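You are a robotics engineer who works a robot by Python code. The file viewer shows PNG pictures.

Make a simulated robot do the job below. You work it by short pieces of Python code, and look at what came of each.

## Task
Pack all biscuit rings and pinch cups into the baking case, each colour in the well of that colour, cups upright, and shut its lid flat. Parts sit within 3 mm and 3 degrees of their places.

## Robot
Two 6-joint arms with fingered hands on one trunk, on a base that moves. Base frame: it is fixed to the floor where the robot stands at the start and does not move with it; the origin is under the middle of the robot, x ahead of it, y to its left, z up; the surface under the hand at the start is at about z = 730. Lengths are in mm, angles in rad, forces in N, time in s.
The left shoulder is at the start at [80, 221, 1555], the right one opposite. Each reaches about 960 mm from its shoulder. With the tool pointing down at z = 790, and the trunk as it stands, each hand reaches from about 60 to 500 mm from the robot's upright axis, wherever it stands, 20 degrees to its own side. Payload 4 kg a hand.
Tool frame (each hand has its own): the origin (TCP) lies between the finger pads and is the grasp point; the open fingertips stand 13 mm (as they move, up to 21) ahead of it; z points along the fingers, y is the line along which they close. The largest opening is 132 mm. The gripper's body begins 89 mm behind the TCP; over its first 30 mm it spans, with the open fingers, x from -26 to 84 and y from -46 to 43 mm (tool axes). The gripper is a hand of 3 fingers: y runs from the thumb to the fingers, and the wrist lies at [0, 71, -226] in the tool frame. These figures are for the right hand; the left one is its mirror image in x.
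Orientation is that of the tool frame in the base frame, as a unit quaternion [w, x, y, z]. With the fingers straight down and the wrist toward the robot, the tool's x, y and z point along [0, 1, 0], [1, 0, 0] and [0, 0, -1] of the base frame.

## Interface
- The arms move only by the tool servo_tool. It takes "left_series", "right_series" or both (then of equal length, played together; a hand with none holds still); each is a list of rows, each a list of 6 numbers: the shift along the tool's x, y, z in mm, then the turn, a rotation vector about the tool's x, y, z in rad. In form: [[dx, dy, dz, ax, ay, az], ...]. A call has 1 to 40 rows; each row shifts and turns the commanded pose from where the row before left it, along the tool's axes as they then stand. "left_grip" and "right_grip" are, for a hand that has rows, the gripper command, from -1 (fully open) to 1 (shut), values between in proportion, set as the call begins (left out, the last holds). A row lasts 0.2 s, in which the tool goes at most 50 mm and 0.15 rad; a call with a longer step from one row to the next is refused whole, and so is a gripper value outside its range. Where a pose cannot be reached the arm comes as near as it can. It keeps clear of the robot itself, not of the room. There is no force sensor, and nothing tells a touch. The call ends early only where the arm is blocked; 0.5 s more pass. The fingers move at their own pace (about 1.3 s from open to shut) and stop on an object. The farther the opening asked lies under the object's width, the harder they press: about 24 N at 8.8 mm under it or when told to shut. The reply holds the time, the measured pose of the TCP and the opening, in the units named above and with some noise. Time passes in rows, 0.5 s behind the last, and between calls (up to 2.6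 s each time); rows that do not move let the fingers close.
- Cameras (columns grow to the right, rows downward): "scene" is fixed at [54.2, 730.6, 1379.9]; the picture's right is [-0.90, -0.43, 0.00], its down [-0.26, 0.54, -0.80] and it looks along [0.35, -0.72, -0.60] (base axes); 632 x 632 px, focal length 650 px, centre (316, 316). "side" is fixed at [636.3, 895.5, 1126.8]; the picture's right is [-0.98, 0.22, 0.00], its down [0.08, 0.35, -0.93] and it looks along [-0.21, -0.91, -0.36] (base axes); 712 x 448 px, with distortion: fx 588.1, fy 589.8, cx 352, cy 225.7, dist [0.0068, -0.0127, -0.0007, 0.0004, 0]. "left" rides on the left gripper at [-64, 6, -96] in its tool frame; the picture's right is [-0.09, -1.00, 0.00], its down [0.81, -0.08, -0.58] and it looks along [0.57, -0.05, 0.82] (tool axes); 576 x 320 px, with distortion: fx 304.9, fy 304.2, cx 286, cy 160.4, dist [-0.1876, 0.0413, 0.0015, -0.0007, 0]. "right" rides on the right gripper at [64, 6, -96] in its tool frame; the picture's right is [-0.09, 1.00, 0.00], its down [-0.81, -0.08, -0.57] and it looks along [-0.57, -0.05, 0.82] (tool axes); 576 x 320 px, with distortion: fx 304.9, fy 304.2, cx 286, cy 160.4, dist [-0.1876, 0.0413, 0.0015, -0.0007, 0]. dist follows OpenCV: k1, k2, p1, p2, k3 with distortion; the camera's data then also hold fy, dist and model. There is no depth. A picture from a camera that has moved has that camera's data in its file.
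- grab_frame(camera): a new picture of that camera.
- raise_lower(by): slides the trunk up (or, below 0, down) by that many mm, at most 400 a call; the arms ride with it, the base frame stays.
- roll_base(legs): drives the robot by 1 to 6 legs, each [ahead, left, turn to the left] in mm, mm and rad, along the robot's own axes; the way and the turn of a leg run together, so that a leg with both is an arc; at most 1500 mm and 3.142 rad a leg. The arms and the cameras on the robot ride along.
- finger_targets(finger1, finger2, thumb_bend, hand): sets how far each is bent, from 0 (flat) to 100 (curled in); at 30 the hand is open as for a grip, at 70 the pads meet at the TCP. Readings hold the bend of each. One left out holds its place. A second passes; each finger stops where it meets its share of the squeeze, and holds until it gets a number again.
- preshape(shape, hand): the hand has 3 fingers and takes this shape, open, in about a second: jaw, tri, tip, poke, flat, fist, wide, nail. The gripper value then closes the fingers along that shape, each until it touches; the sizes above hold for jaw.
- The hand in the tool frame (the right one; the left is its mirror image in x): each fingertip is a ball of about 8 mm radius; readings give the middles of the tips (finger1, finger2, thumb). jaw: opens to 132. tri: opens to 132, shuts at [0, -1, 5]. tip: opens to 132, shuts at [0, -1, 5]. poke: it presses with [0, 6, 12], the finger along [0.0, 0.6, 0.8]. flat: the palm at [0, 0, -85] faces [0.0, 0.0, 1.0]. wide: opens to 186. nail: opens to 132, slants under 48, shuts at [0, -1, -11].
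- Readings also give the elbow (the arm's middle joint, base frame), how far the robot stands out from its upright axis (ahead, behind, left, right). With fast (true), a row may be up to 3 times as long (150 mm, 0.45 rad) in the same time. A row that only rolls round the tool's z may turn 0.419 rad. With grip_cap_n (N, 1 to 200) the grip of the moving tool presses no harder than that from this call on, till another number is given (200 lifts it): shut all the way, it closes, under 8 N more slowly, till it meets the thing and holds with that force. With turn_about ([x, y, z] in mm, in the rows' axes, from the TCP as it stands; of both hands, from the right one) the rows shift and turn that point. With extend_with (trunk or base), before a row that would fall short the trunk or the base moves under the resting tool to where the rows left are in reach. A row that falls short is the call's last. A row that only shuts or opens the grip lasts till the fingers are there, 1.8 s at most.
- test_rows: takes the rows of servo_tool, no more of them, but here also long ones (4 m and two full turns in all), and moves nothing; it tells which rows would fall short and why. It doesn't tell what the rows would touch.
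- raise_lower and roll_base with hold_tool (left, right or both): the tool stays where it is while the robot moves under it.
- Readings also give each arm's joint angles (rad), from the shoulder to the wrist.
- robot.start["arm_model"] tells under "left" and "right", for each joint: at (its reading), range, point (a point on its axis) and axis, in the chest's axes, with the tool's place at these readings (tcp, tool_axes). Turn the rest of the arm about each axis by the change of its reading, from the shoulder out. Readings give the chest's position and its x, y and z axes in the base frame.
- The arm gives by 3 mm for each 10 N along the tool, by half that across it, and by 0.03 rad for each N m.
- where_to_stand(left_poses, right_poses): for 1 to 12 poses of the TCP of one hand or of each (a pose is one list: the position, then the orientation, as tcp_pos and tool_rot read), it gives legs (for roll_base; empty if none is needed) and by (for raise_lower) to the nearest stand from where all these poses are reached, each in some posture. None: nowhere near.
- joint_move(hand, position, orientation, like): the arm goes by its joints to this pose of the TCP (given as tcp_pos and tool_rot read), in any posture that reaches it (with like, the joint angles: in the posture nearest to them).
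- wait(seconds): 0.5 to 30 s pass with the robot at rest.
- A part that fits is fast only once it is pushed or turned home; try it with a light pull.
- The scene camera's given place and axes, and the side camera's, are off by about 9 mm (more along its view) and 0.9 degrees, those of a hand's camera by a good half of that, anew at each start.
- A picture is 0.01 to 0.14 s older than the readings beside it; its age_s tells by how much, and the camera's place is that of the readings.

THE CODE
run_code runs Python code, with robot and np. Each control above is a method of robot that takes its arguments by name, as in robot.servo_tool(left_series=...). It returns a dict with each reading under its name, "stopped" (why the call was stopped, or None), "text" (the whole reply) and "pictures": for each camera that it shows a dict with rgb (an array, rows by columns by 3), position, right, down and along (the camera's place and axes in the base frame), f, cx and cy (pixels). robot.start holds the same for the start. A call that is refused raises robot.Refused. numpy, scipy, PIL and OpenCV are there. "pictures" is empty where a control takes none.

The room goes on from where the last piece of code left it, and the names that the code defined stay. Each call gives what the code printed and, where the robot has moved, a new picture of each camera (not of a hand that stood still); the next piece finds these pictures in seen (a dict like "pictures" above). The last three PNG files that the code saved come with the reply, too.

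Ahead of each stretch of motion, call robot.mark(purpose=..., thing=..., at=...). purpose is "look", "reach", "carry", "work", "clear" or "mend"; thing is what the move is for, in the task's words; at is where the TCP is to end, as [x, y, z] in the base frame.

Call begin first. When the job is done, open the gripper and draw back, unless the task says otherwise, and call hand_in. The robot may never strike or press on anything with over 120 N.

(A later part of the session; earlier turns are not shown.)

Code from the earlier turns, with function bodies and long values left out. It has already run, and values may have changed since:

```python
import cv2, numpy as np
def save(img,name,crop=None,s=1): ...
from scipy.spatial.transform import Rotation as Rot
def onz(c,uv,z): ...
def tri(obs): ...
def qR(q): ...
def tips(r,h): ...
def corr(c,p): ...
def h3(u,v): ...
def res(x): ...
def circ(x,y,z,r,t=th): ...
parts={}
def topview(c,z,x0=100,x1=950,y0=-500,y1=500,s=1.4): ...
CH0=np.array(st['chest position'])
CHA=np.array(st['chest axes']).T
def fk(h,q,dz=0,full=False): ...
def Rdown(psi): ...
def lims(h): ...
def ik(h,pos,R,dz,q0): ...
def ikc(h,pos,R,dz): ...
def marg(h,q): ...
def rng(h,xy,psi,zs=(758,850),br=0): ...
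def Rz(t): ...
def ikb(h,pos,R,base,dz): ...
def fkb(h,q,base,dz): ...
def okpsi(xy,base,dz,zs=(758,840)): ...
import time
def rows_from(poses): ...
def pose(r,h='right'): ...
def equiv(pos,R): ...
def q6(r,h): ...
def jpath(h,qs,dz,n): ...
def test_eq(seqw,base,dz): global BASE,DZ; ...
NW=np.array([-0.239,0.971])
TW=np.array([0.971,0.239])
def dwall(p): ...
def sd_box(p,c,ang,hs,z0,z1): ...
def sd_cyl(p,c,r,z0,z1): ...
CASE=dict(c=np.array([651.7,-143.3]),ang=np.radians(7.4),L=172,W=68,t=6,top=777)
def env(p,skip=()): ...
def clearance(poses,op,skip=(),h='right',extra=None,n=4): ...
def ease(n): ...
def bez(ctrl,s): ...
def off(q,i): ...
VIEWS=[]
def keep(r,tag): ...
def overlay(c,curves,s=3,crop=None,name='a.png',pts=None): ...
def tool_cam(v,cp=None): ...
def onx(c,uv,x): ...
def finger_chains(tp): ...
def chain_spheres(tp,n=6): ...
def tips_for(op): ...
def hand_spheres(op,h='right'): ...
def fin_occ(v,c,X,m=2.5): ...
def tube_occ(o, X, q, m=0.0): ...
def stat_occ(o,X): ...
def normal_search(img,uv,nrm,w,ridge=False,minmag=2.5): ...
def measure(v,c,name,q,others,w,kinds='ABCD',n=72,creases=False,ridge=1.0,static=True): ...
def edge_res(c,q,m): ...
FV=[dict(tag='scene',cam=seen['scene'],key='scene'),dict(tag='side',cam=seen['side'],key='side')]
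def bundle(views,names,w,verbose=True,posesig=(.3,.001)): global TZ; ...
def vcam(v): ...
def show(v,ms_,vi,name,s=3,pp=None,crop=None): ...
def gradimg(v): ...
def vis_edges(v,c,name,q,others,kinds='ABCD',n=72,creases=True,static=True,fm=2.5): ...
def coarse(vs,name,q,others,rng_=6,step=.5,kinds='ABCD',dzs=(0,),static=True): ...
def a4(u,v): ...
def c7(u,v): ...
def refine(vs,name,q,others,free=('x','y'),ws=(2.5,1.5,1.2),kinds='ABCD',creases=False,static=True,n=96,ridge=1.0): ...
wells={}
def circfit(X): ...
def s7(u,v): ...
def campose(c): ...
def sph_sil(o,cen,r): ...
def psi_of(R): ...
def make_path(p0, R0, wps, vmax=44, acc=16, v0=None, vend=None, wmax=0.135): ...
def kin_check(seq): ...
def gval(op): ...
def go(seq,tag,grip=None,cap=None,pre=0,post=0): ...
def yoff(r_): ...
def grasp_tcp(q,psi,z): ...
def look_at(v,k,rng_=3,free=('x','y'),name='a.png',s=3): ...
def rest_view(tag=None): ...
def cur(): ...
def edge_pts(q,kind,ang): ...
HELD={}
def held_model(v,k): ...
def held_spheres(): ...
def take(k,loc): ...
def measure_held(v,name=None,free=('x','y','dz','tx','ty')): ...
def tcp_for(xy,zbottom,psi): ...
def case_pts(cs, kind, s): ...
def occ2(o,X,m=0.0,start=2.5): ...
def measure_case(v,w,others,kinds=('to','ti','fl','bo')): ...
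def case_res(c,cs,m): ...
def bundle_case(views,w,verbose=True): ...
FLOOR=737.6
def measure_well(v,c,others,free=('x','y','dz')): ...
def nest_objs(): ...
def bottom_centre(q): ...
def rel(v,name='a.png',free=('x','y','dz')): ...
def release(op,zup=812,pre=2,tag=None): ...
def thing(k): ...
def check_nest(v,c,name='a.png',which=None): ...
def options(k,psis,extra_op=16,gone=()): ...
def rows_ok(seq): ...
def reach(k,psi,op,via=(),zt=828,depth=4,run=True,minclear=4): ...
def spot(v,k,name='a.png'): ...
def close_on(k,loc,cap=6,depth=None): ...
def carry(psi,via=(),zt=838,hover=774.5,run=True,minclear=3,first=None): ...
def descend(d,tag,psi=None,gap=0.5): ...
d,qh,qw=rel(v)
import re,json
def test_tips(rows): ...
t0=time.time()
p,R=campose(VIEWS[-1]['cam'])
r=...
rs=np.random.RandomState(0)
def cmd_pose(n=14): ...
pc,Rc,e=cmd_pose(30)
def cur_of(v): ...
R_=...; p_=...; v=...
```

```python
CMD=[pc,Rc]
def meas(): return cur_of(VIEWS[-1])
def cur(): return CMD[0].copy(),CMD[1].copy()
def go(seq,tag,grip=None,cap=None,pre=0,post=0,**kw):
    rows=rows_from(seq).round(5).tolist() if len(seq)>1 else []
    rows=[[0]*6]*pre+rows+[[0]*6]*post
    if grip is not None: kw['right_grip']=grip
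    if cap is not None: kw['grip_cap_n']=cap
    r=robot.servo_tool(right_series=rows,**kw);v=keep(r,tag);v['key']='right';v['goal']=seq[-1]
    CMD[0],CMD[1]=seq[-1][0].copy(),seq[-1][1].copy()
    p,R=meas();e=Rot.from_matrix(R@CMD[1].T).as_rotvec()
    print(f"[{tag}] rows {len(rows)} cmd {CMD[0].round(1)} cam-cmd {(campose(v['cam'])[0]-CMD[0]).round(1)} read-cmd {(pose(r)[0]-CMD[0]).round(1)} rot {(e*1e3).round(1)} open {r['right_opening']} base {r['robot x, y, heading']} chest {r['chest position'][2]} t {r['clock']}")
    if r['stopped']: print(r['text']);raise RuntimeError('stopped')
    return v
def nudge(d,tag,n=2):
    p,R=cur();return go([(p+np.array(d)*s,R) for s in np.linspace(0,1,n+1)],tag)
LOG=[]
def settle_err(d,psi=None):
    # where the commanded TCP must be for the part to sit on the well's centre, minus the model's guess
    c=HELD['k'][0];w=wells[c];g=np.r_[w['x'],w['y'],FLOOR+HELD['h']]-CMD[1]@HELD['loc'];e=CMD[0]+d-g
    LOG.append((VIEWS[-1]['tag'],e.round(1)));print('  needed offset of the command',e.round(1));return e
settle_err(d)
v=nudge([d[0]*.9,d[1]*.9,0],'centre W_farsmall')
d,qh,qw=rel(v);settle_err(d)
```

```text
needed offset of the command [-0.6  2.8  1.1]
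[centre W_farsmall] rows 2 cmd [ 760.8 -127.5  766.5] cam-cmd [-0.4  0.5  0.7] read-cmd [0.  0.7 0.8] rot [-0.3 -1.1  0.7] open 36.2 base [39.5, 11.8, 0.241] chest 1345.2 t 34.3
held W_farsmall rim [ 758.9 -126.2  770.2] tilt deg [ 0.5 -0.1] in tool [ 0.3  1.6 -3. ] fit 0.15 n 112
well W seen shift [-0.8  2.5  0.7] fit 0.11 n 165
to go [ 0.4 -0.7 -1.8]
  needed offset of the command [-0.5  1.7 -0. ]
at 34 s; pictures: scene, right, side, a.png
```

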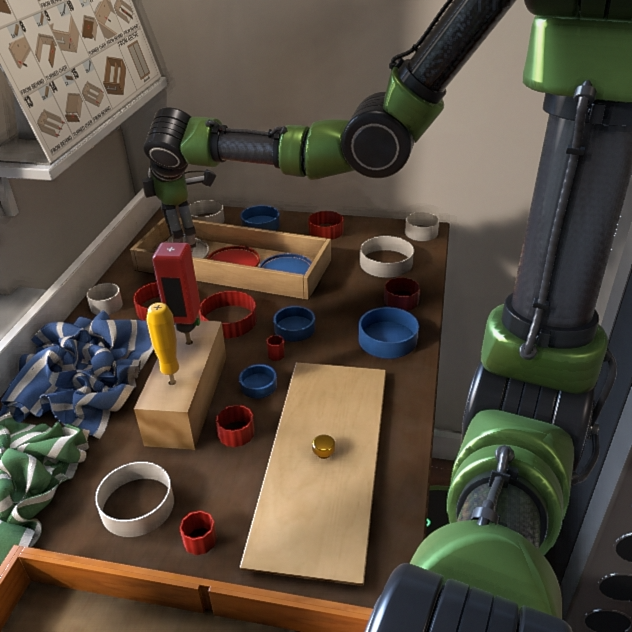

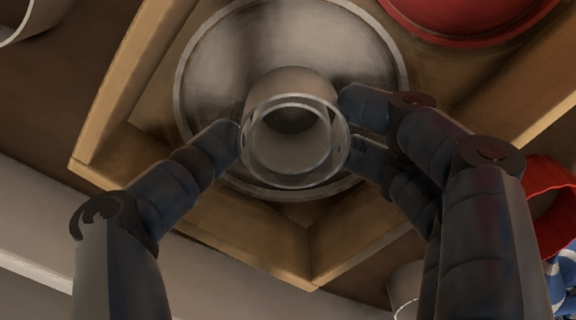

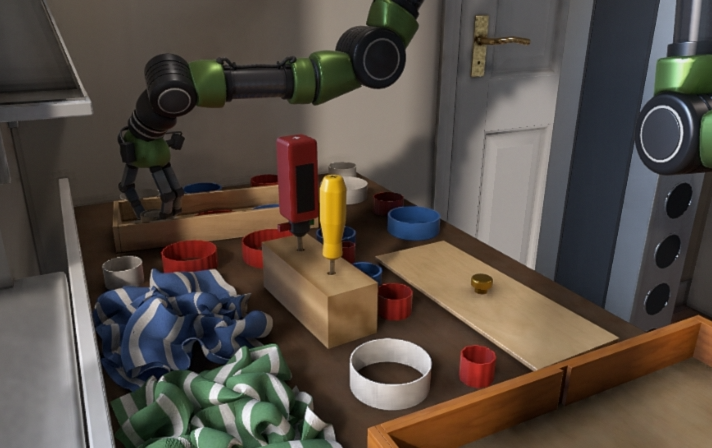

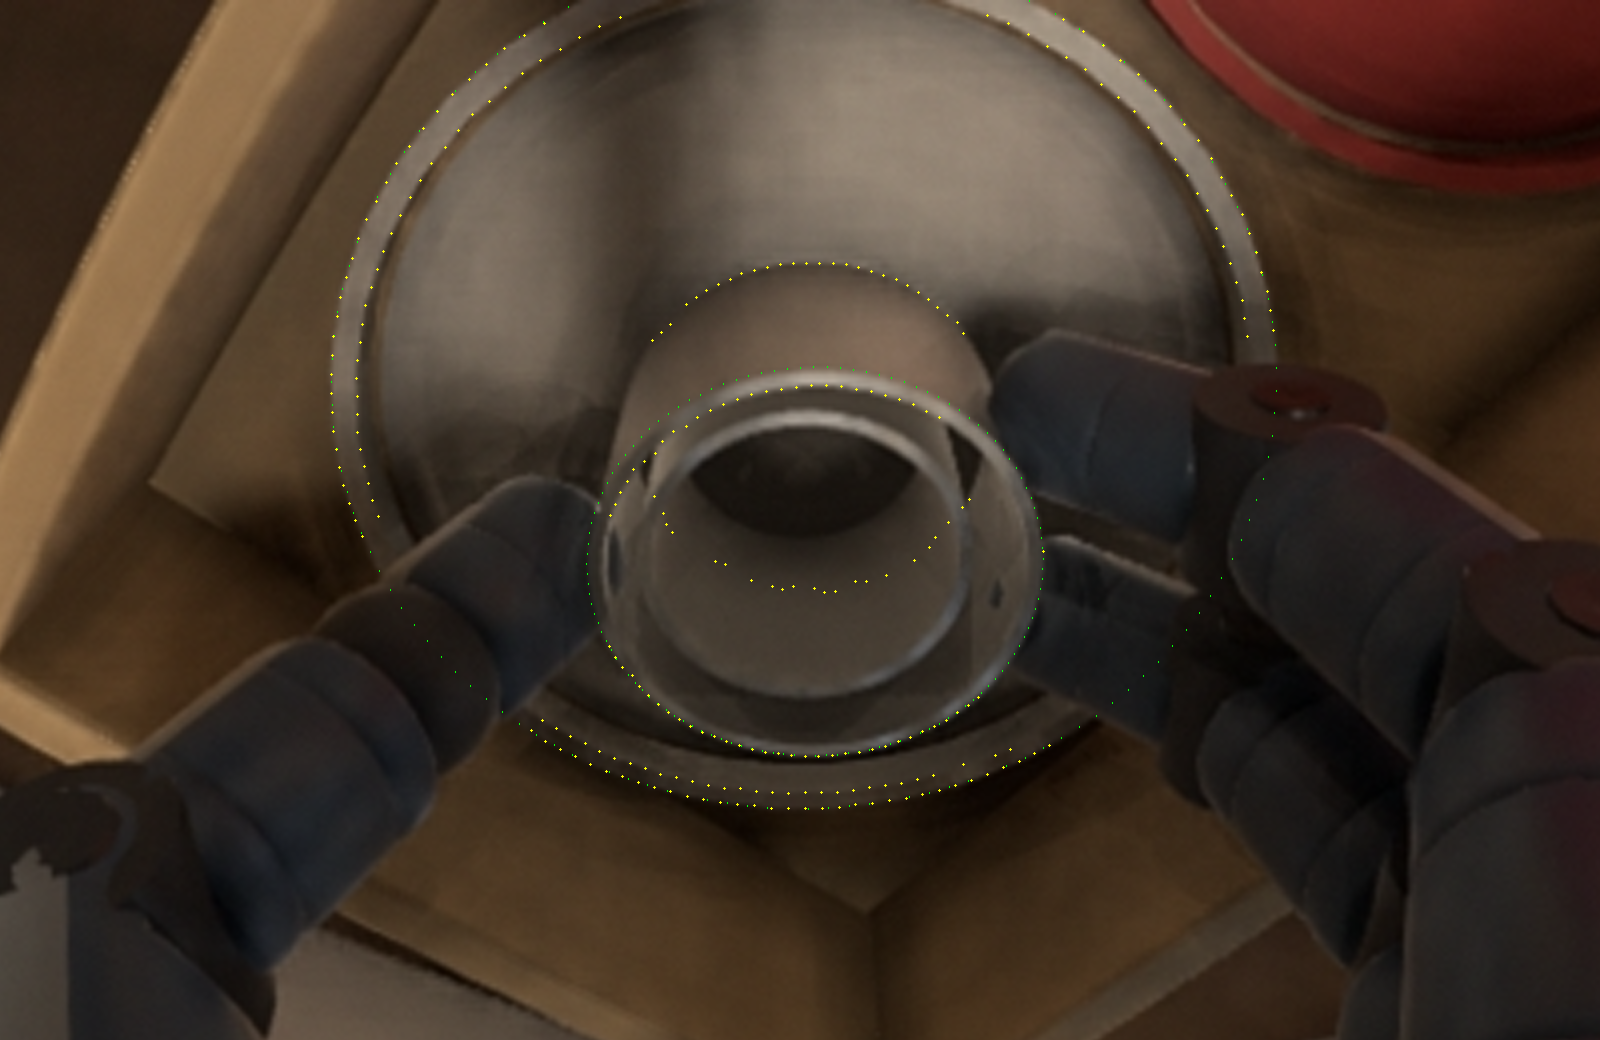

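```python
v=nudge([d[0]*.6,d[1]*.6,d[2]],'set W_farsmall',1)
d,qh,qw=rel(v,None);settle_err(d)
assert np.hypot(d[0],d[1])<1.4
v=release(63,zup=806)
check_nest(v,'W')
save(v['cam']['rgb'],'b.png',(200,130,576,320),4)
```

```text
[set W_farsmall] rows 1 cmd [ 761.  -127.9  764.7] cam-cmd [-0.2 -0.2  0.1] read-cmd [ 0.2  0.  -0. ] rot [ 1.1 -1.2  0.1] open 36.2 base [39.5, 11.8, 0.241] chest 1345.2 t 34.7
held W_farsmall rim [ 759.4 -127.3  767.8] tilt deg [ 0.6 -0.3] in tool [ 0.2  1.6 -2.9] fit 0.14 n 113
well W seen shift [-0.6  1.6 -0.1] fit 0.12 n 157
to go [ 0.  -0.5 -0.2]
  needed offset of the command [-0.6  1.5 -0.3]
[left W_farsmall] rows 6 cmd [ 761.  -127.9  806. ] cam-cmd [-0.1 -3.7 -0.1] read-cmd [-0.6 -1.6 -0.1] rot [ 2.  -2.9  0.7] open 64.2 base [39.5, 11.8, 0.243] chest 1345.2 t 37.2
well W seen shift [-0.7  0.6 -0. ] fit 0.12 n 207
  W_tiny off centre [-0.4 -0.8] fit 0.23 | z free: off [-0.5 -1.   0.4] 0.22
  W_farsmall off centre [-0.1  0.2] fit 0.23 | z free: off [-0.2  0.1  0.3] 0.23
at 37 s; pictures: scene, right, side, a.png, b.png
```

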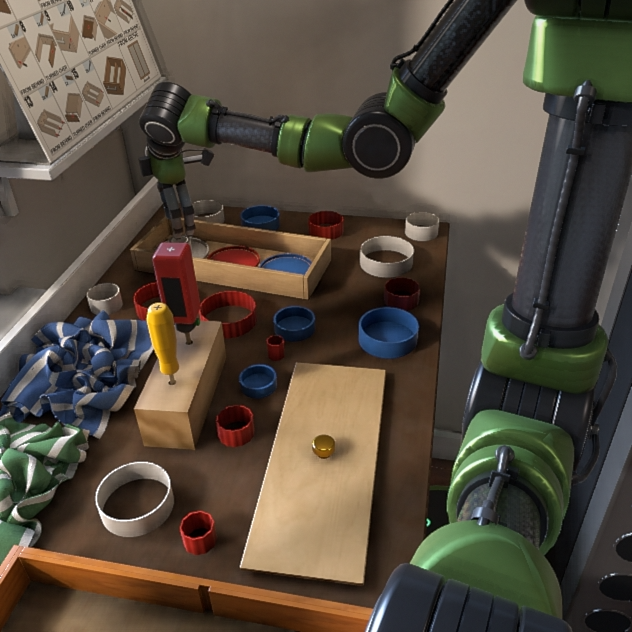

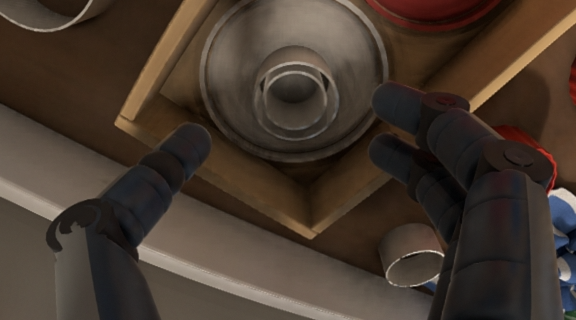

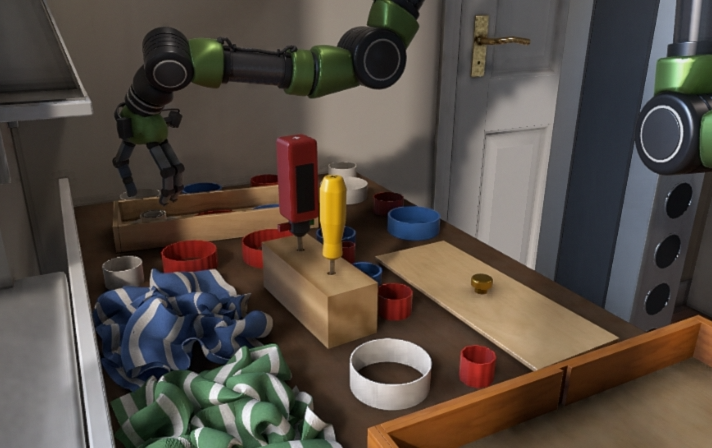

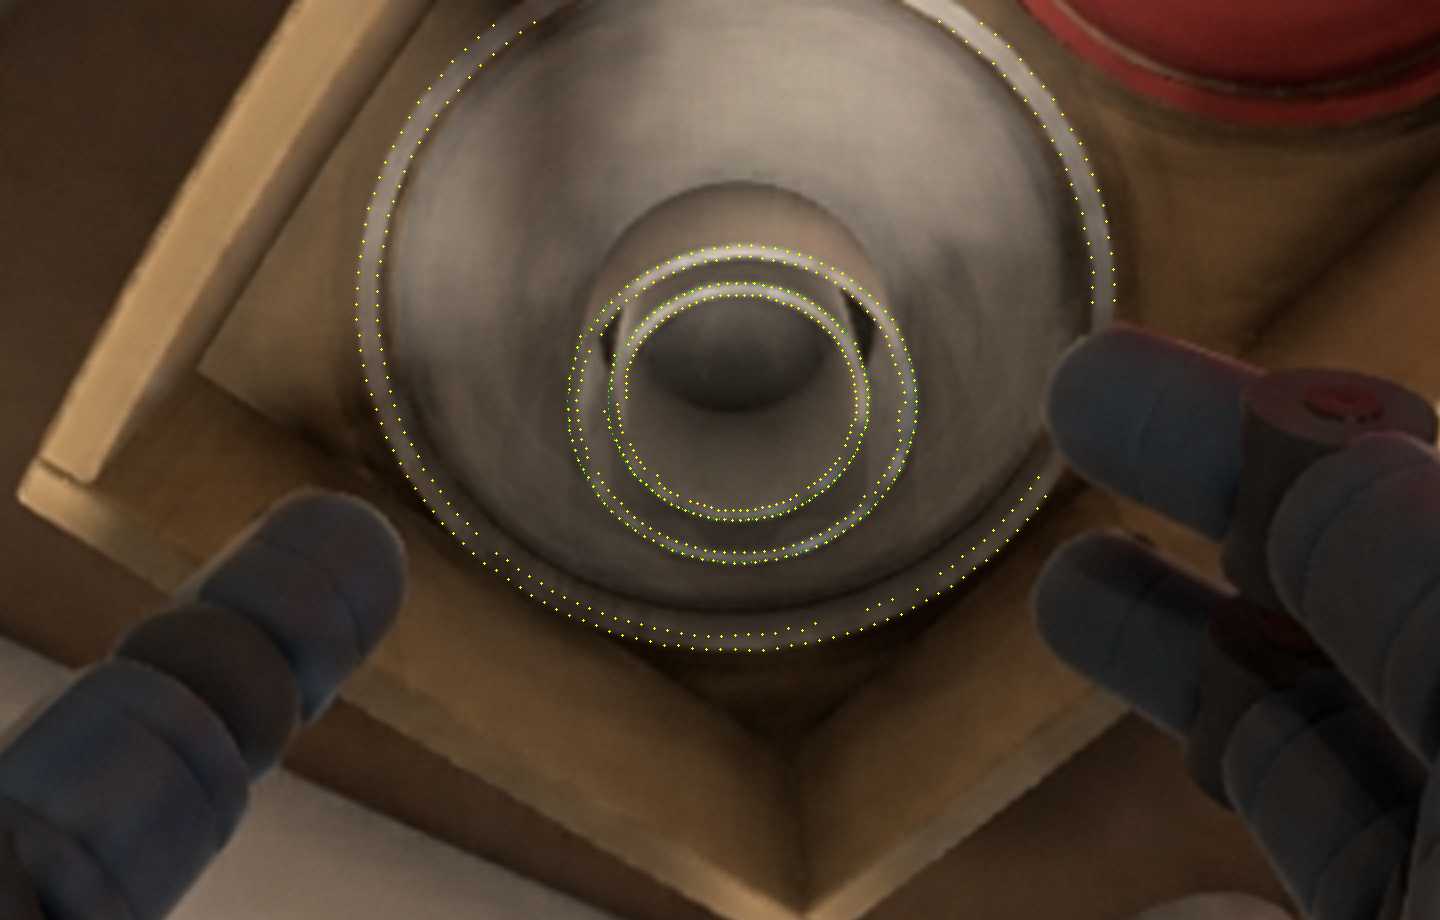

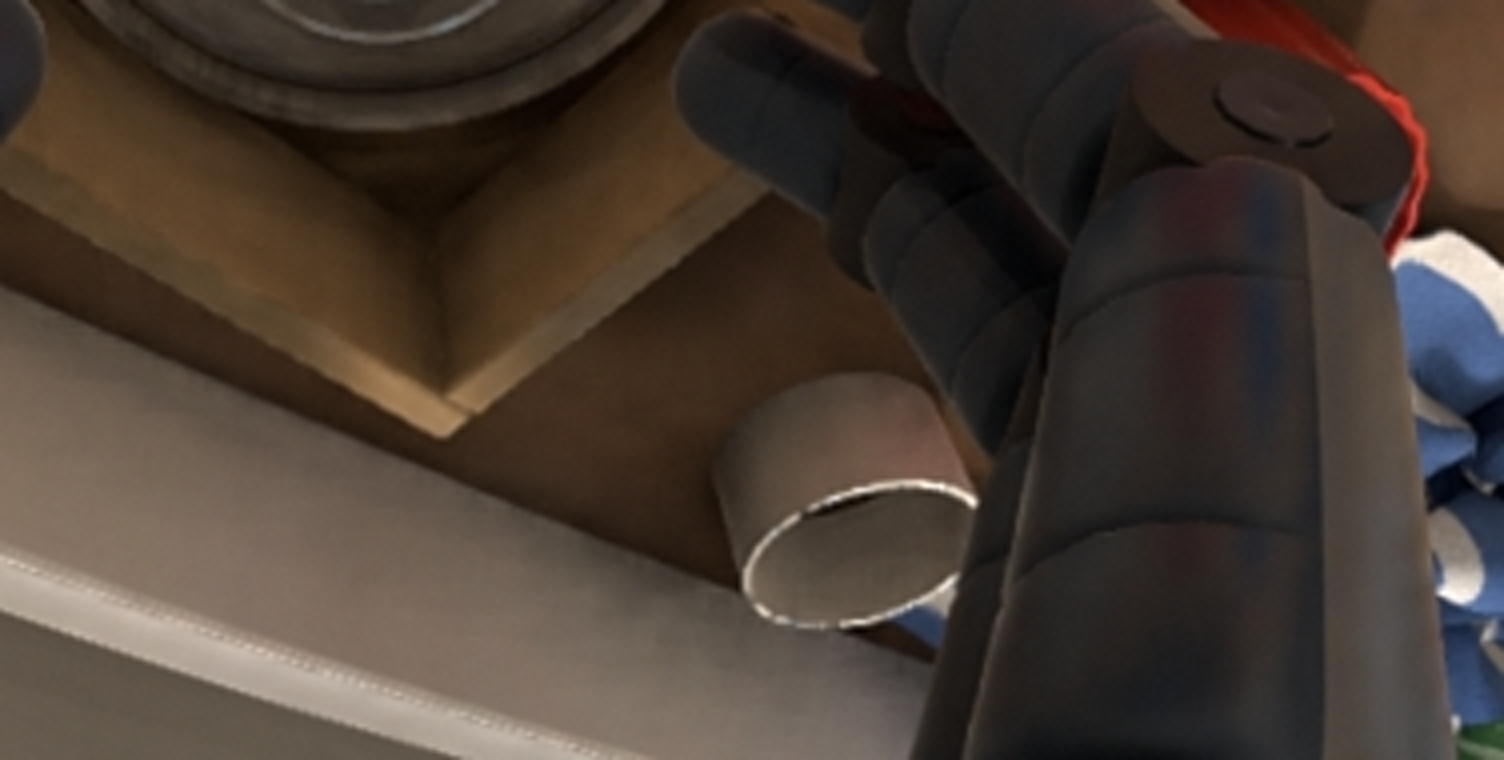

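```python
c=vcam(v);f4=lambda u,w:(200+(u+.5)/4-.5,130+(w+.5)/4-.5)
O=np.array([324.8,-462]);tf=lambda X:np.c_[(X[:,:2]-O)@TW,(X[:,:2]-O)@NW,X[:,2]].round(1)
print('rail foot',tf(onz(c,[f4(0,283),f4(450,462),f4(740,593),f4(930,658)],730)))
for z in(785,790,795): print(z,tf(onz(c,[f4(0,553),f4(640,760),f4(0,608),f4(460,760)],z)))
q=coarse([v,FV[0]],'W_left',parts['W_left'],parts,3);q,m_,e=refine([v,VIEWS[1],FV[0],FV[1]],'W_left',q,parts);print(q,e,tf(np.array([[q['x'],q['y'],760]])))
parts['W_left']=q
save(seen['scene']['rgb'],'a.png',(0,60,200,340),5)
save(seen['side']['rgb'],'b.png',(0,0,200,320),4)
```

```text
rail foot [[627.1 214.  730. ]
 [622.4 321.8 730. ]
 [626.9 420.7 730. ]
 [624.4 501.  730. ]]
785 [[632.3 228.9 785. ]
 [631.1 375.9 785. ]
 [649.  235.6 785. ]
 [650.3 341.1 785. ]]
790 [[624.8 226.9 790. ]
 [623.6 367.9 790. ]
 [640.8 233.4 790. ]
 [642.  334.5 790. ]]
795 [[617.3 224.9 795. ]
 [616.2 359.9 795. ]
 [632.6 231.2 795. ]
 [633.8 327.9 795. ]]
{'x': np.float64(788.5319947615033), 'y': np.float64(59.2803600990998), 'z': np.float64(759.9562066165856), 'r': np.float64(27.200899449095026), 't': np.float64(1.6412182377489861), 'zb': np.float64(729.8501229862364)} 0.2929479761945496 [[574.9 395.3 760. ]]
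at 37 s; pictures: a.png, b.png
```

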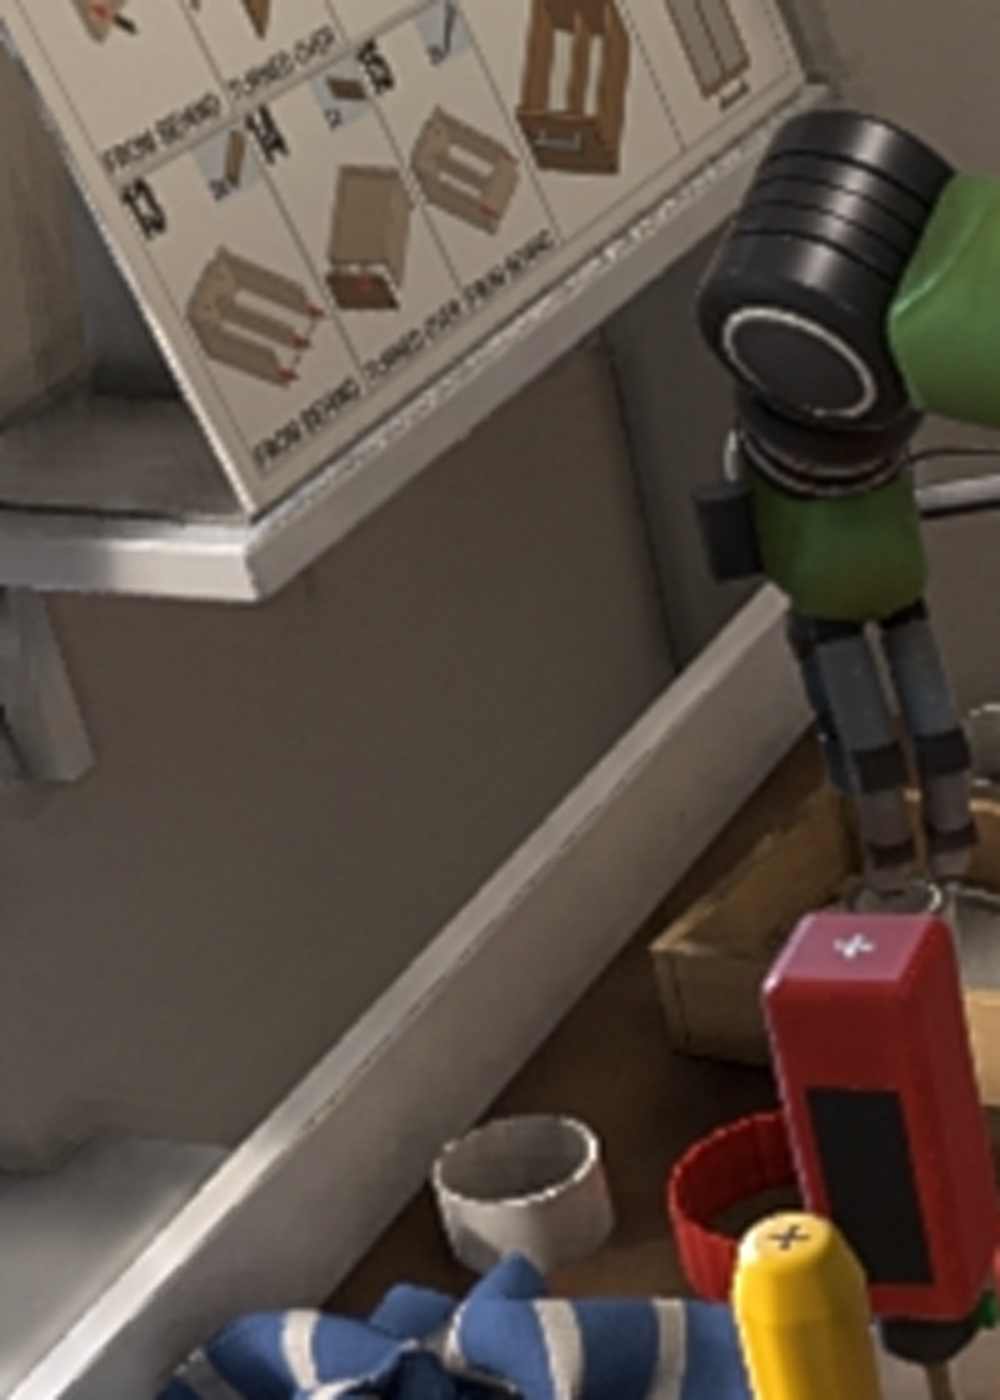

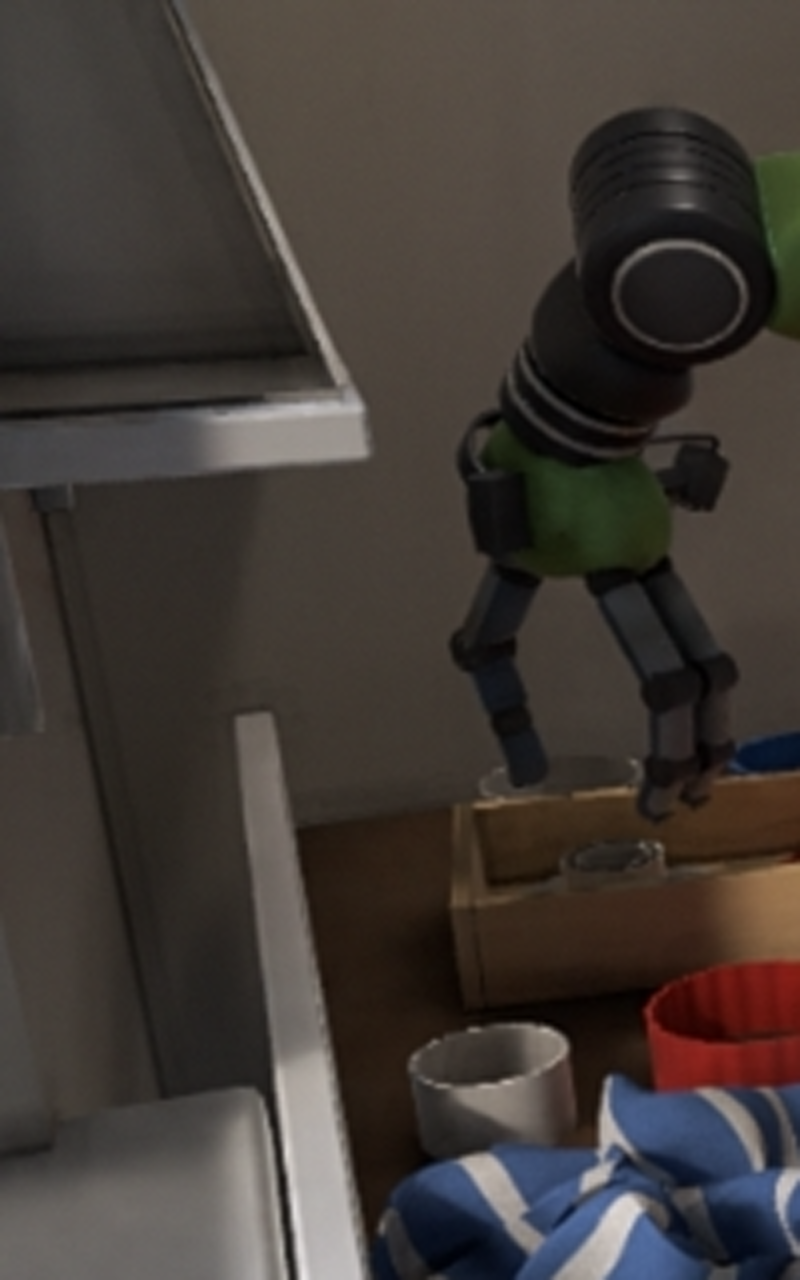

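```python
Sc=vcam(FV[0]);Dc=vcam(FV[1]);s5=lambda u,w:((u+.5)/5-.5,60+(w+.5)/5-.5);d4=lambda u,w:((u+.5)/4-.5,(w+.5)/4-.5)
for nm,a_,b_ in(('shelf bot',s5(258,601),d4(370,457)),('shelf top',s5(252,540),d4(363,404)),('cloth tip',s5(520,1255),d4(612,1075)),('cloth2',s5(405,1287),d4(480,1152))):
    X,e=tri([(Sc,a_),(Dc,b_)]);print(nm,X.round(1),tf(X[None]),e)
def Rt(psi,tilt=0): return Rdown(psi)@Rot.from_rotvec([np.radians(tilt),0,0]).as_matrix()
def tilt_of(R): return np.degrees(np.arcsin(-R[2,1]))
def make_path(p0,R0,wps,vmax=44,acc=16,v0=None,vend=None,wmax=0.135,dec=None):
    # wps: (x,y,z,psi,blend,tilt)
    ps0=psi_of(R0);t0_=tilt_of(R0);dec=dec or acc
    pts=[np.r_[p0,ps0,t0_]]+[np.array([*w[:4],w[5] if len(w)>5 else 0],float) for w in wps];bl=[0]+[w[4] if len(w)>4 else 0 for w in wps]
    Ls=lambda a_,b_:max(np.linalg.norm((b_-a_)[:3]),1e-6)
    dense=[pts[0]]
    def line(a_,b_):
        n=max(2,int(max(Ls(a_,b_)*2,abs(b_[3]-a_[3])*3)));dense.extend(a_+(b_-a_)*s for s in np.linspace(0,1,n+1)[1:])
    for i in range(1,len(pts)):
        if i==len(pts)-1 or bl[i]==0: line(dense[-1],pts[i]);continue
        l0=Ls(pts[i-1],pts[i]);l1=Ls(pts[i],pts[i+1]);m0=l0*(0.95 if bl[i-1]==0 else .5);m1=l1*(0.95 if (i+1==len(pts)-1 or bl[i+1]==0) else .5)
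        b0=min(bl[i]*(1 if abs((pts[i]-pts[i-1])[2])>0.7*l0 else 1.6),m0);b1=min(bl[i]*(1 if abs((pts[i+1]-pts[i])[2])>0.7*l1 else 1.6),m1)
        A=pts[i]+(pts[i-1]-pts[i])*b0/l0;B=pts[i]+(pts[i+1]-pts[i])*b1/l1
        line(dense[-1],A);dense.extend(bez([A,pts[i],B],s) for s in np.linspace(0,1,60)[1:])
    d=np.array(dense);ds=np.maximum(np.linalg.norm(np.diff(d[:,:3],axis=0),axis=1),np.linalg.norm(np.radians(np.diff(d[:,3:],axis=0)),axis=1)*vmax/wmax)+1e-6
    s=np.r_[0,np.cumsum(ds)];vel=np.minimum(vmax,np.minimum(np.sqrt(2*acc*s+9),np.sqrt(2*dec*(s[-1]-s)+4)))
    if v0: vel=np.minimum(vel,np.sqrt(v0[0]**2+2*acc*np.maximum(s-v0[1],0)))
    if vend: vel=np.minimum(vel,np.sqrt(vend[0]**2+2*dec*np.maximum(s[-1]-s-vend[1],0)))
    t=np.r_[0,np.cumsum(ds/((vel[1:]+vel[:-1])/2))];n=int(np.ceil(t[-1]))
    ts=np.linspace(0,t[-1],n+1)[1:];q=np.array([np.interp(ts,t,d[:,j]) for j in range(5)]).T
    E=Rot.from_matrix(R0@Rt(ps0,t0_).T).as_rotvec()
    return [(np.array(p0),R0)]+[(x[:3],Rot.from_rotvec(E*max(0,1-(i+1)/min(n,4))).as_matrix()@Rt(x[3],x[4])) for i,x in enumerate(q)]
```

```text
shelf bot [787.8  99.1 984.1] [[583.6 434.2 984.1]] [array([0.1, 0. ]), array([0., 0.])]
shelf top [ 788.6   94.1 1000.3] [[ 583.3  429.1 1000.3]] [array([0.3, 0.4]), array([-0.3, -0.5])]
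cloth tip [738.  112.9 770.7] [[538.7 459.5 770.7]] [array([-0.2, -0.6]), array([0.4, 0.7])]
cloth2 [782.6 123.6 751.5] [[584.5 459.2 751.5]] [array([-0.1, -0.5]), array([0.4, 0.5])]
at 37 s; pictures: none, as the robot has not moved
```

```python
def env(p,skip=()):
    A=np.radians(13.8)
    o={'wall':dwall(p),'table':sd_box(p,O+TW*313+NW*700,A,np.array([313,700]),700,730),
     'block':sd_box(p,np.array([524.5,196]),np.radians(19.5),np.array([36,95]),730,801),
     'redtool':sd_cyl(p,np.array([539,156]),26,800,958),'yellow':sd_cyl(p,np.array([509,237]),16,800,927),
     'shelf':np.minimum(sd_box(p,O+TW*683+NW*217,A,np.array([100,217]),984,1001),sd_box(p,O+TW*700+NW*217,A,np.array([100,217]),984,1200)),
     'rail':sd_box(p,O+TW*632.5+NW*500,A,np.array([8,500]),730,790),
     'tray':sd_box(p,np.array([466,486])-TW*190+NW*200,A,np.array([195,200]),730,790),
     'cloth':sd_box(p,O+TW*520+NW*590,A,np.array([105,138]),730,780)}
    c=CASE;u=np.array([np.cos(c['ang']),np.sin(c['ang'])]);v=np.array([-u[1],u[0]])
    if 'case' not in skip: o['case']=np.min([sd_box(p,c['c']+s*u*(c['L']-c['t']/2),c['ang'],np.array([c['t']/2,c['W']]),730,c['top']) for s in(1,-1)]+[sd_box(p,c['c']+s*v*(c['W']-c['t']/2),c['ang'],np.array([c['L'],c['t']/2]),730,c['top']) for s in(1,-1)],axis=0)
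    if 'lid' not in skip: o['lid']=np.minimum(sd_box(p,np.array([296,220]),np.radians(16.5),np.array([68,172]),730,744),sd_cyl(p,np.array([297,219]),13,730,765))
    for k,q in parts.items():
        if k not in skip: o[k]=sd_cyl(p,np.array([q['x'],q['y']]),q['r'],730,q['z'])
    return o
def dense(seq,m=3):
    out=[]
    for (p0,R0),(p1,R1) in zip(seq[:-1],seq[1:]):
        rv=Rot.from_matrix(R0.T@R1).as_rotvec()
        out+=[(p0+(p1-p0)*s,R0@Rot.from_rotvec(rv*s).as_matrix()) for s in np.arange(m)/m]
    return out+[seq[-1]]
q=parts['W_left']
def tilted_tcp(q,psi,tilt,z): return np.r_[(np.array([q['x'],q['y'],0])-Rt(psi,tilt)@[0.2,yoff(q['r'])+.4,5])[:2],z]
for psi in(145,152,160,168):
    for tilt in(0,5,8):
        g=tilted_tcp(q,psi,tilt,756 if tilt==0 else 755)
        seq=[(g+[0,0,dz],Rt(psi,tilt)) for dz in(0,10,22)]
        print(psi,tilt,kin_check(seq)[:60],clearance(seq,64,skip=['W_left'],n=5))
```

```text
145 0 UNREACHABLE [('shelf', (-0.7, 2)), ('cloth', (0.3, 0)), ('rail', (2.8, 0)), ('table', (10.8, 0)), ('R_left', (19.5, 0))]
145 5 UNREACHABLE [('cloth', (-1.6, 0)), ('table', (6.0, 0)), ('rail', (6.0, 0)), ('shelf', (9.5, 2)), ('R_left', (18.2, 0))]
145 8 UNREACHABLE [('cloth', (-3.7, 0)), ('table', (3.7, 0)), ('rail', (8.4, 0)), ('shelf', (15.8, 2)), ('R_left', (17.7, 0))]
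152 0 UNREACHABLE [('rail', (-1.8, 0)), ('shelf', (1.0, 2)), ('cloth', (3.5, 0)), ('table', (10.8, 0)), ('R_left', (14.7, 0))]
152 5 joint margin 0.43, max joint step 0.10, min elbow bend 0.46 [('cloth', (1.9, 0)), ('rail', (2.0, 0)), ('table', (6.0, 0)), ('shelf', (12.4, 2)), ('R_left', (12.6, 0))]
152 8 joint margin 0.48, max joint step 0.08, min elbow bend 0.52 [('cloth', (-0.4, 0)), ('table', (3.7, 0)), ('rail', (4.6, 0)), ('R_left', (12.0, 0)), ('shelf', (19.4, 2))]
160 0 joint margin 0.44, max joint step 0.09, min elbow bend 0.48 [('rail', (-6.1, 0)), ('shelf', (2.8, 2)), ('cloth', (8.0, 0)), ('R_left', (9.9, 0)), ('table', (10.8, 0))]
160 5 joint margin 0.57, max joint step 0.07, min elbow bend 0.61 [('rail', (-1.8, 0)), ('table', (6.0, 0)), ('cloth', (6.4, 0)), ('R_left', (7.1, 0)), ('shelf', (15.4, 2))]
160 8 joint margin 0.62, max joint step 0.06, min elbow bend 0.66 [('rail', (0.7, 0)), ('table', (3.7, 0)), ('cloth', (4.5, 0)), ('R_left', (6.1, 0)), ('shelf', (23.1, 2))]
168 0 joint margin 0.54, max joint step 0.07, min elbow bend 0.58 [('rail', (-9.2, 0)), ('shelf', (4.3, 2)), ('R_left', (6.4, 0)), ('table', (10.8, 0)), ('cloth', (13.2, 0))]
168 5 joint margin 0.66, max joint step 0.06, min elbow bend 0.70 [('rail', (-4.4, 0)), ('R_left', (2.8, 0)), ('table', (6.0, 0)), ('cloth', (11.8, 0)), ('shelf', (17.9, 2))]
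168 8 joint margin 0.72, max joint step 0.06, min elbow bend 0.75 [('rail', (-2.5, 0)), ('R_left', (1.5, 0)), ('table', (3.7, 0)), ('cloth', (10.3, 0)), ('shelf', (26.2, 2))]
at 37 s; pictures: none, as the robot has not moved
```

```python
PSI,TI=153,7
g=tilted_tcp(parts['W_left'],PSI,TI,755)+Rdown(PSI)@[0,1.5,0]+[0,1.5,0]
p,R=cur()
seq=make_path(p,R,[(755,10,812,150,40,6),(g[0],g[1],797,PSI,10,TI),(g[0],g[1],779,PSI,0,TI)],vend=(7,12),dec=10)
print(len(seq),kin_check(seq),clearance(dense(seq),64,n=6));rows_ok(seq)
assert clearance(dense(seq),64)[0][1][0]>4
robot.mark(purpose='reach',thing='white biscuit ring',at=g.round().tolist())
v=go(seq,'pre W_left')
q,loc,e=spot(v,'W_left')
```

```text
11 joint margin 0.66, max joint step 0.13, min elbow bend 0.70 [('cloth', (3.2, 30)), ('rail', (8.1, 30)), ('W_left', (9.1, 30)), ('shelf', (11.2, 24)), ('case', (15.1, 5)), ('R_left', (19.7, 30))]
Traceback (most recent call last):
  File "code41", line 7, in <module>
    assert clearance(dense(seq),64)[0][1][0]>4
           ^^^^^^^^^^^^^^^^^^^^^^^^^^^^^^^^^^^
AssertionError
at 37 s; pictures: scene, side
```

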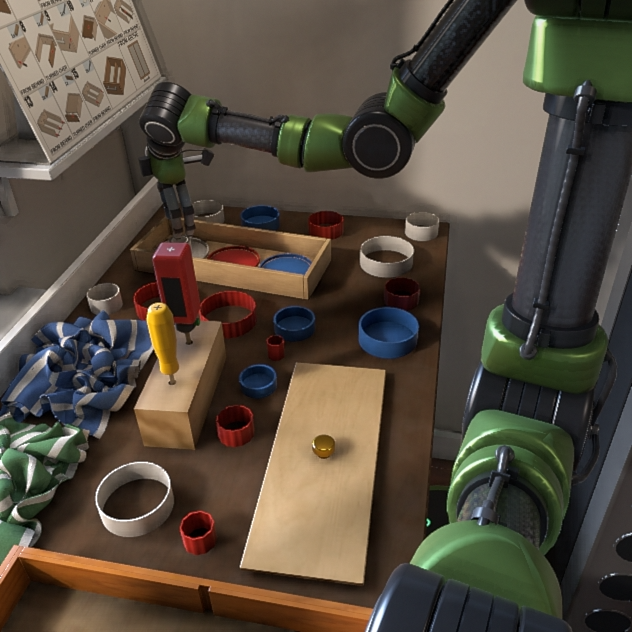

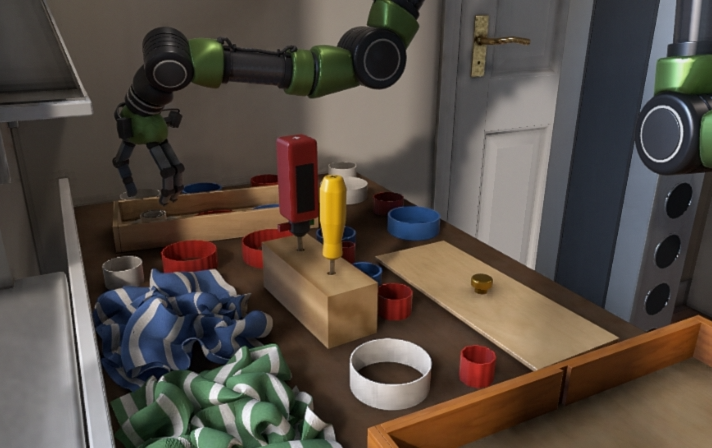

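```python
robot.mark(purpose='reach',thing='white biscuit ring',at=g.round().tolist())
v=go(seq,'pre W_left')
q,loc,e=spot(v,'W_left')
save(v['cam']['rgb'],'b.png',None,3)
```

```text
[pre W_left] rows 10 cmd [787.5  61.5 779. ] cam-cmd [-1.2 -1.2 -0.3] read-cmd [-0.7 -1.3 -0.7] rot [-5.3  3.5 -4.9] open 64.2 base [39.4, 11.8, 0.243] chest 1345.0 t 39.5
W_left seen shift [-2.   0.9 -0.3] fit 0.16 n 163 rim centre in tool [-0.1  2.  18.9]
at 39 s; pictures: scene, right, side, a.png, b.png
```

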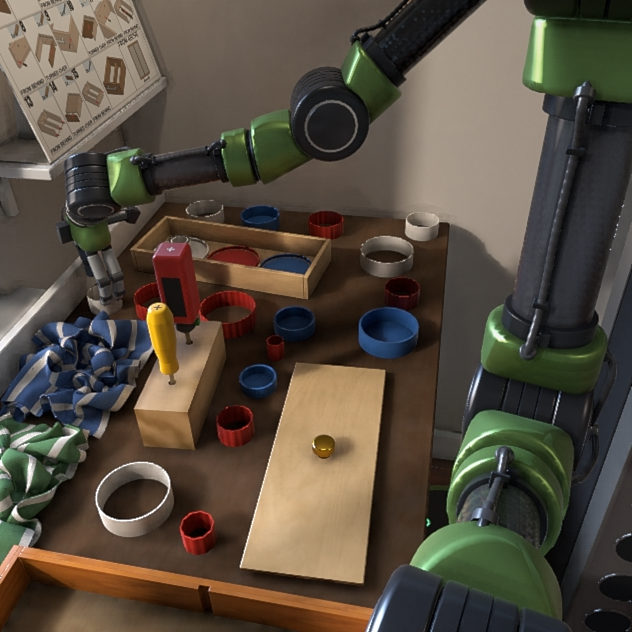

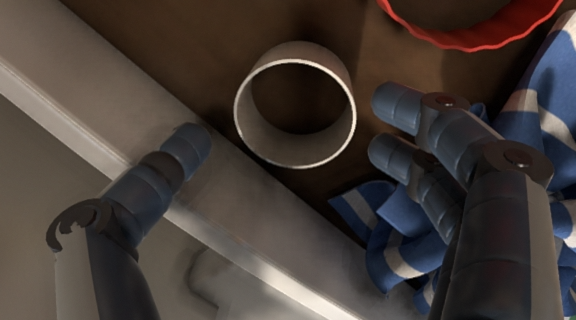

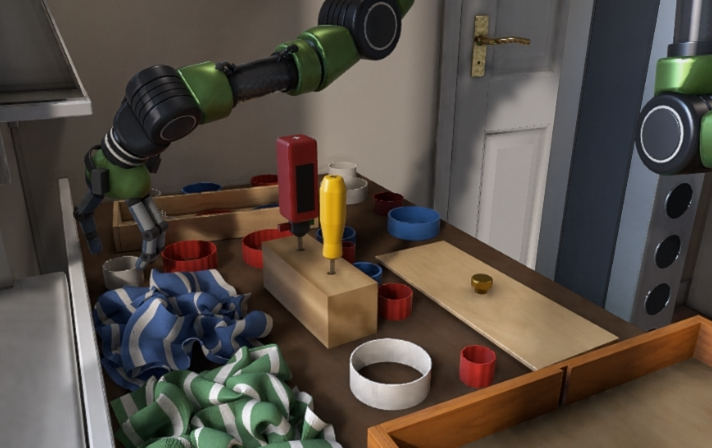

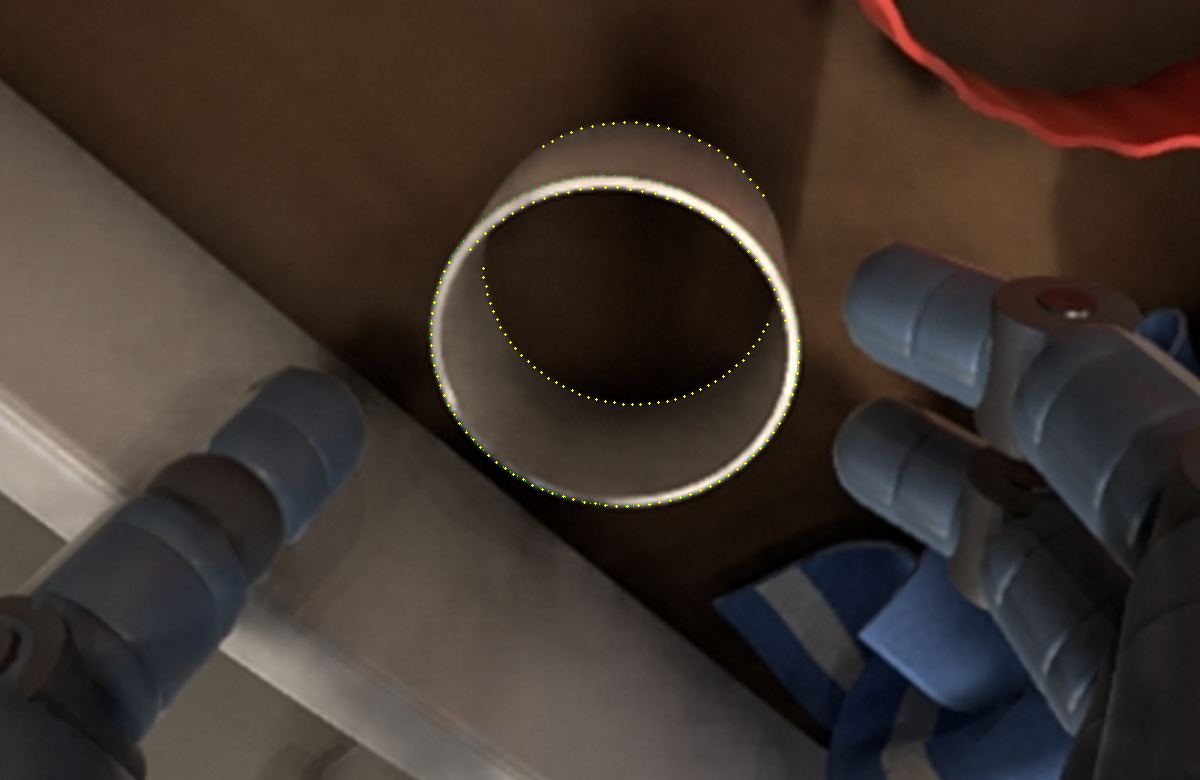

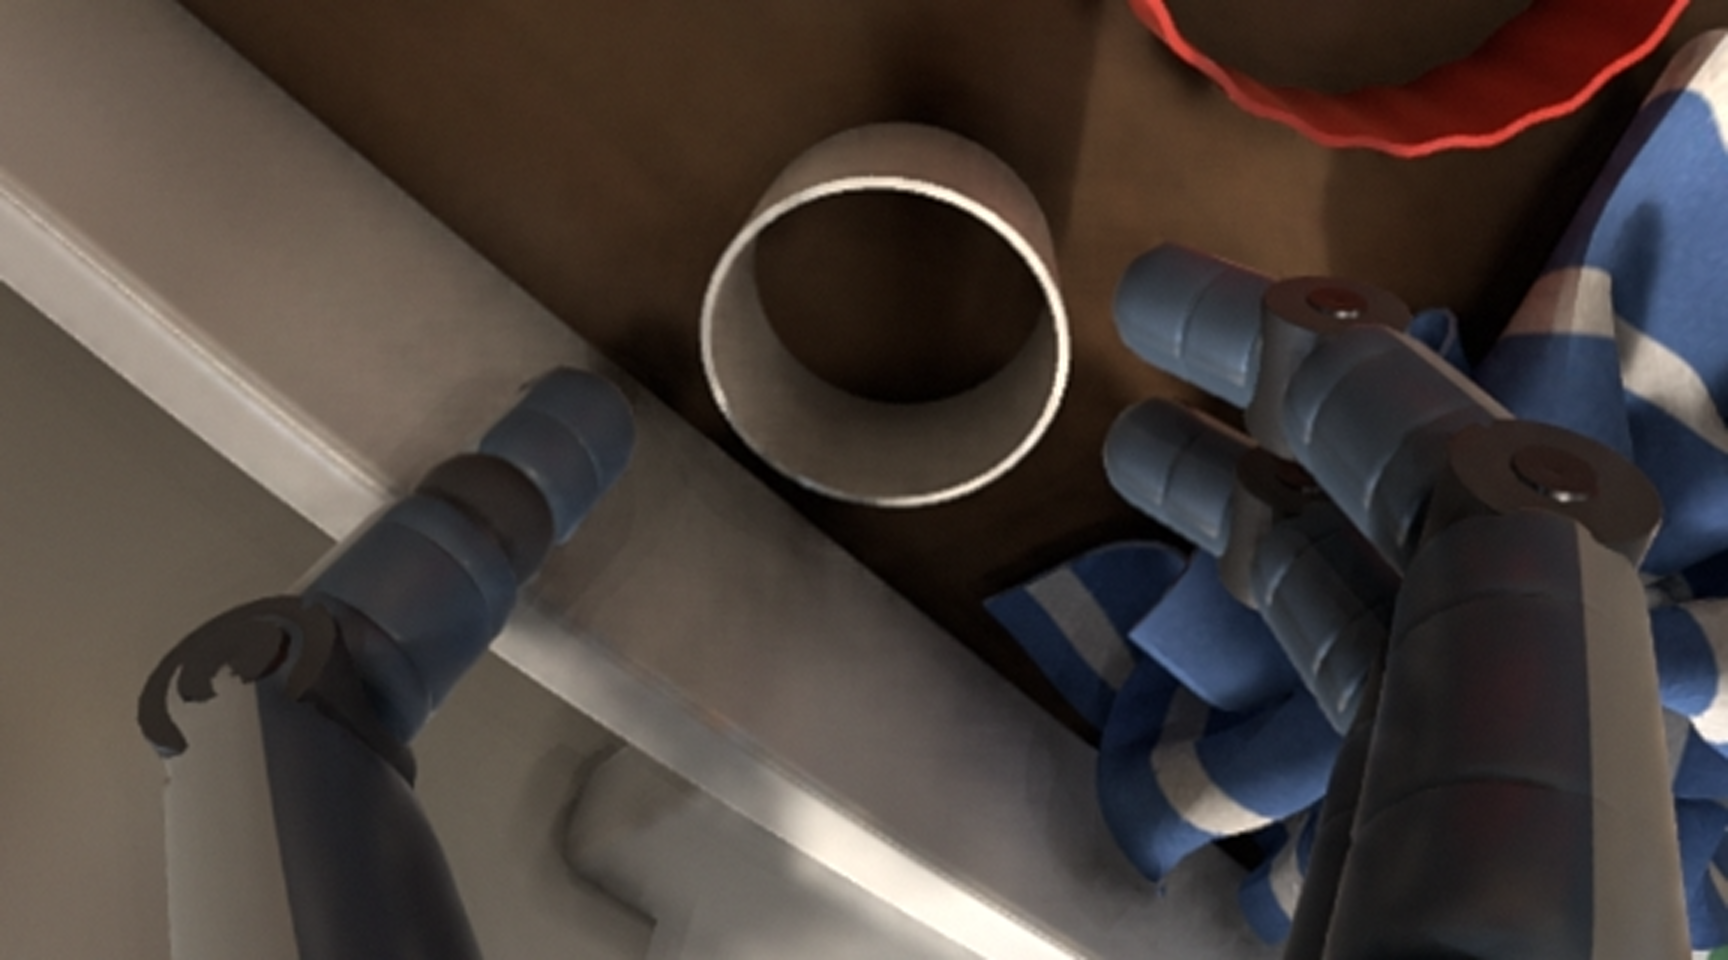

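```python
p,R=cur()
seq=make_path(p,R,[(*(p+Rdown(PSI)@[0,.5,0])[:2],755.5,PSI,0,TI)],vmax=10,acc=6)
v=go(seq,'at W_left')
q,loc,e=spot(v,'W_left',None)
assert abs(loc[0])<3 and abs(loc[1])<3.5 and -7<loc[2]<-3
p,R=cur();v=go([(p,R),(p,R)],'grip W_left',grip=1,cap=6,post=2)
take('W_left',loc);qh,m_=measure_held(v);print(v['r']['right_fingertips'])
```

```text
[at W_left] rows 4 cmd [787.   61.8 755.5] cam-cmd [ 1.4 -1.9 -0.3] read-cmd [ 1.3 -0.3 -1. ] rot [-3.3  1.5 -4.6] open 64.2 base [39.5, 11.8, 0.241] chest 1345.0 t 40.7
W_left seen shift [-1.6  0.2  0.7] fit 0.21 n 162 rim centre in tool [ 1.1  0.5 -5.5]
[grip W_left] rows 3 cmd [787.   61.8 755.5] cam-cmd [ 1.2 -2.  -0.4] read-cmd [ 1.1 -0.4 -1.1] rot [-3.6  1.8 -4.6] open 49.2 base [39.5, 11.8, 0.241] chest 1345.0 t 42.3
held W_left rim [786.7  59.6 761. ] tilt deg [-0.5 -0.7] in tool [ 0.8  0.5 -6.1] fit 0.1 n 147
[[12.0, 33.5, 4.6], [-11.4, 32.2, 4.4], [-0.2, -32.1, 3.7]]
at 42 s; pictures: scene, right, side
```

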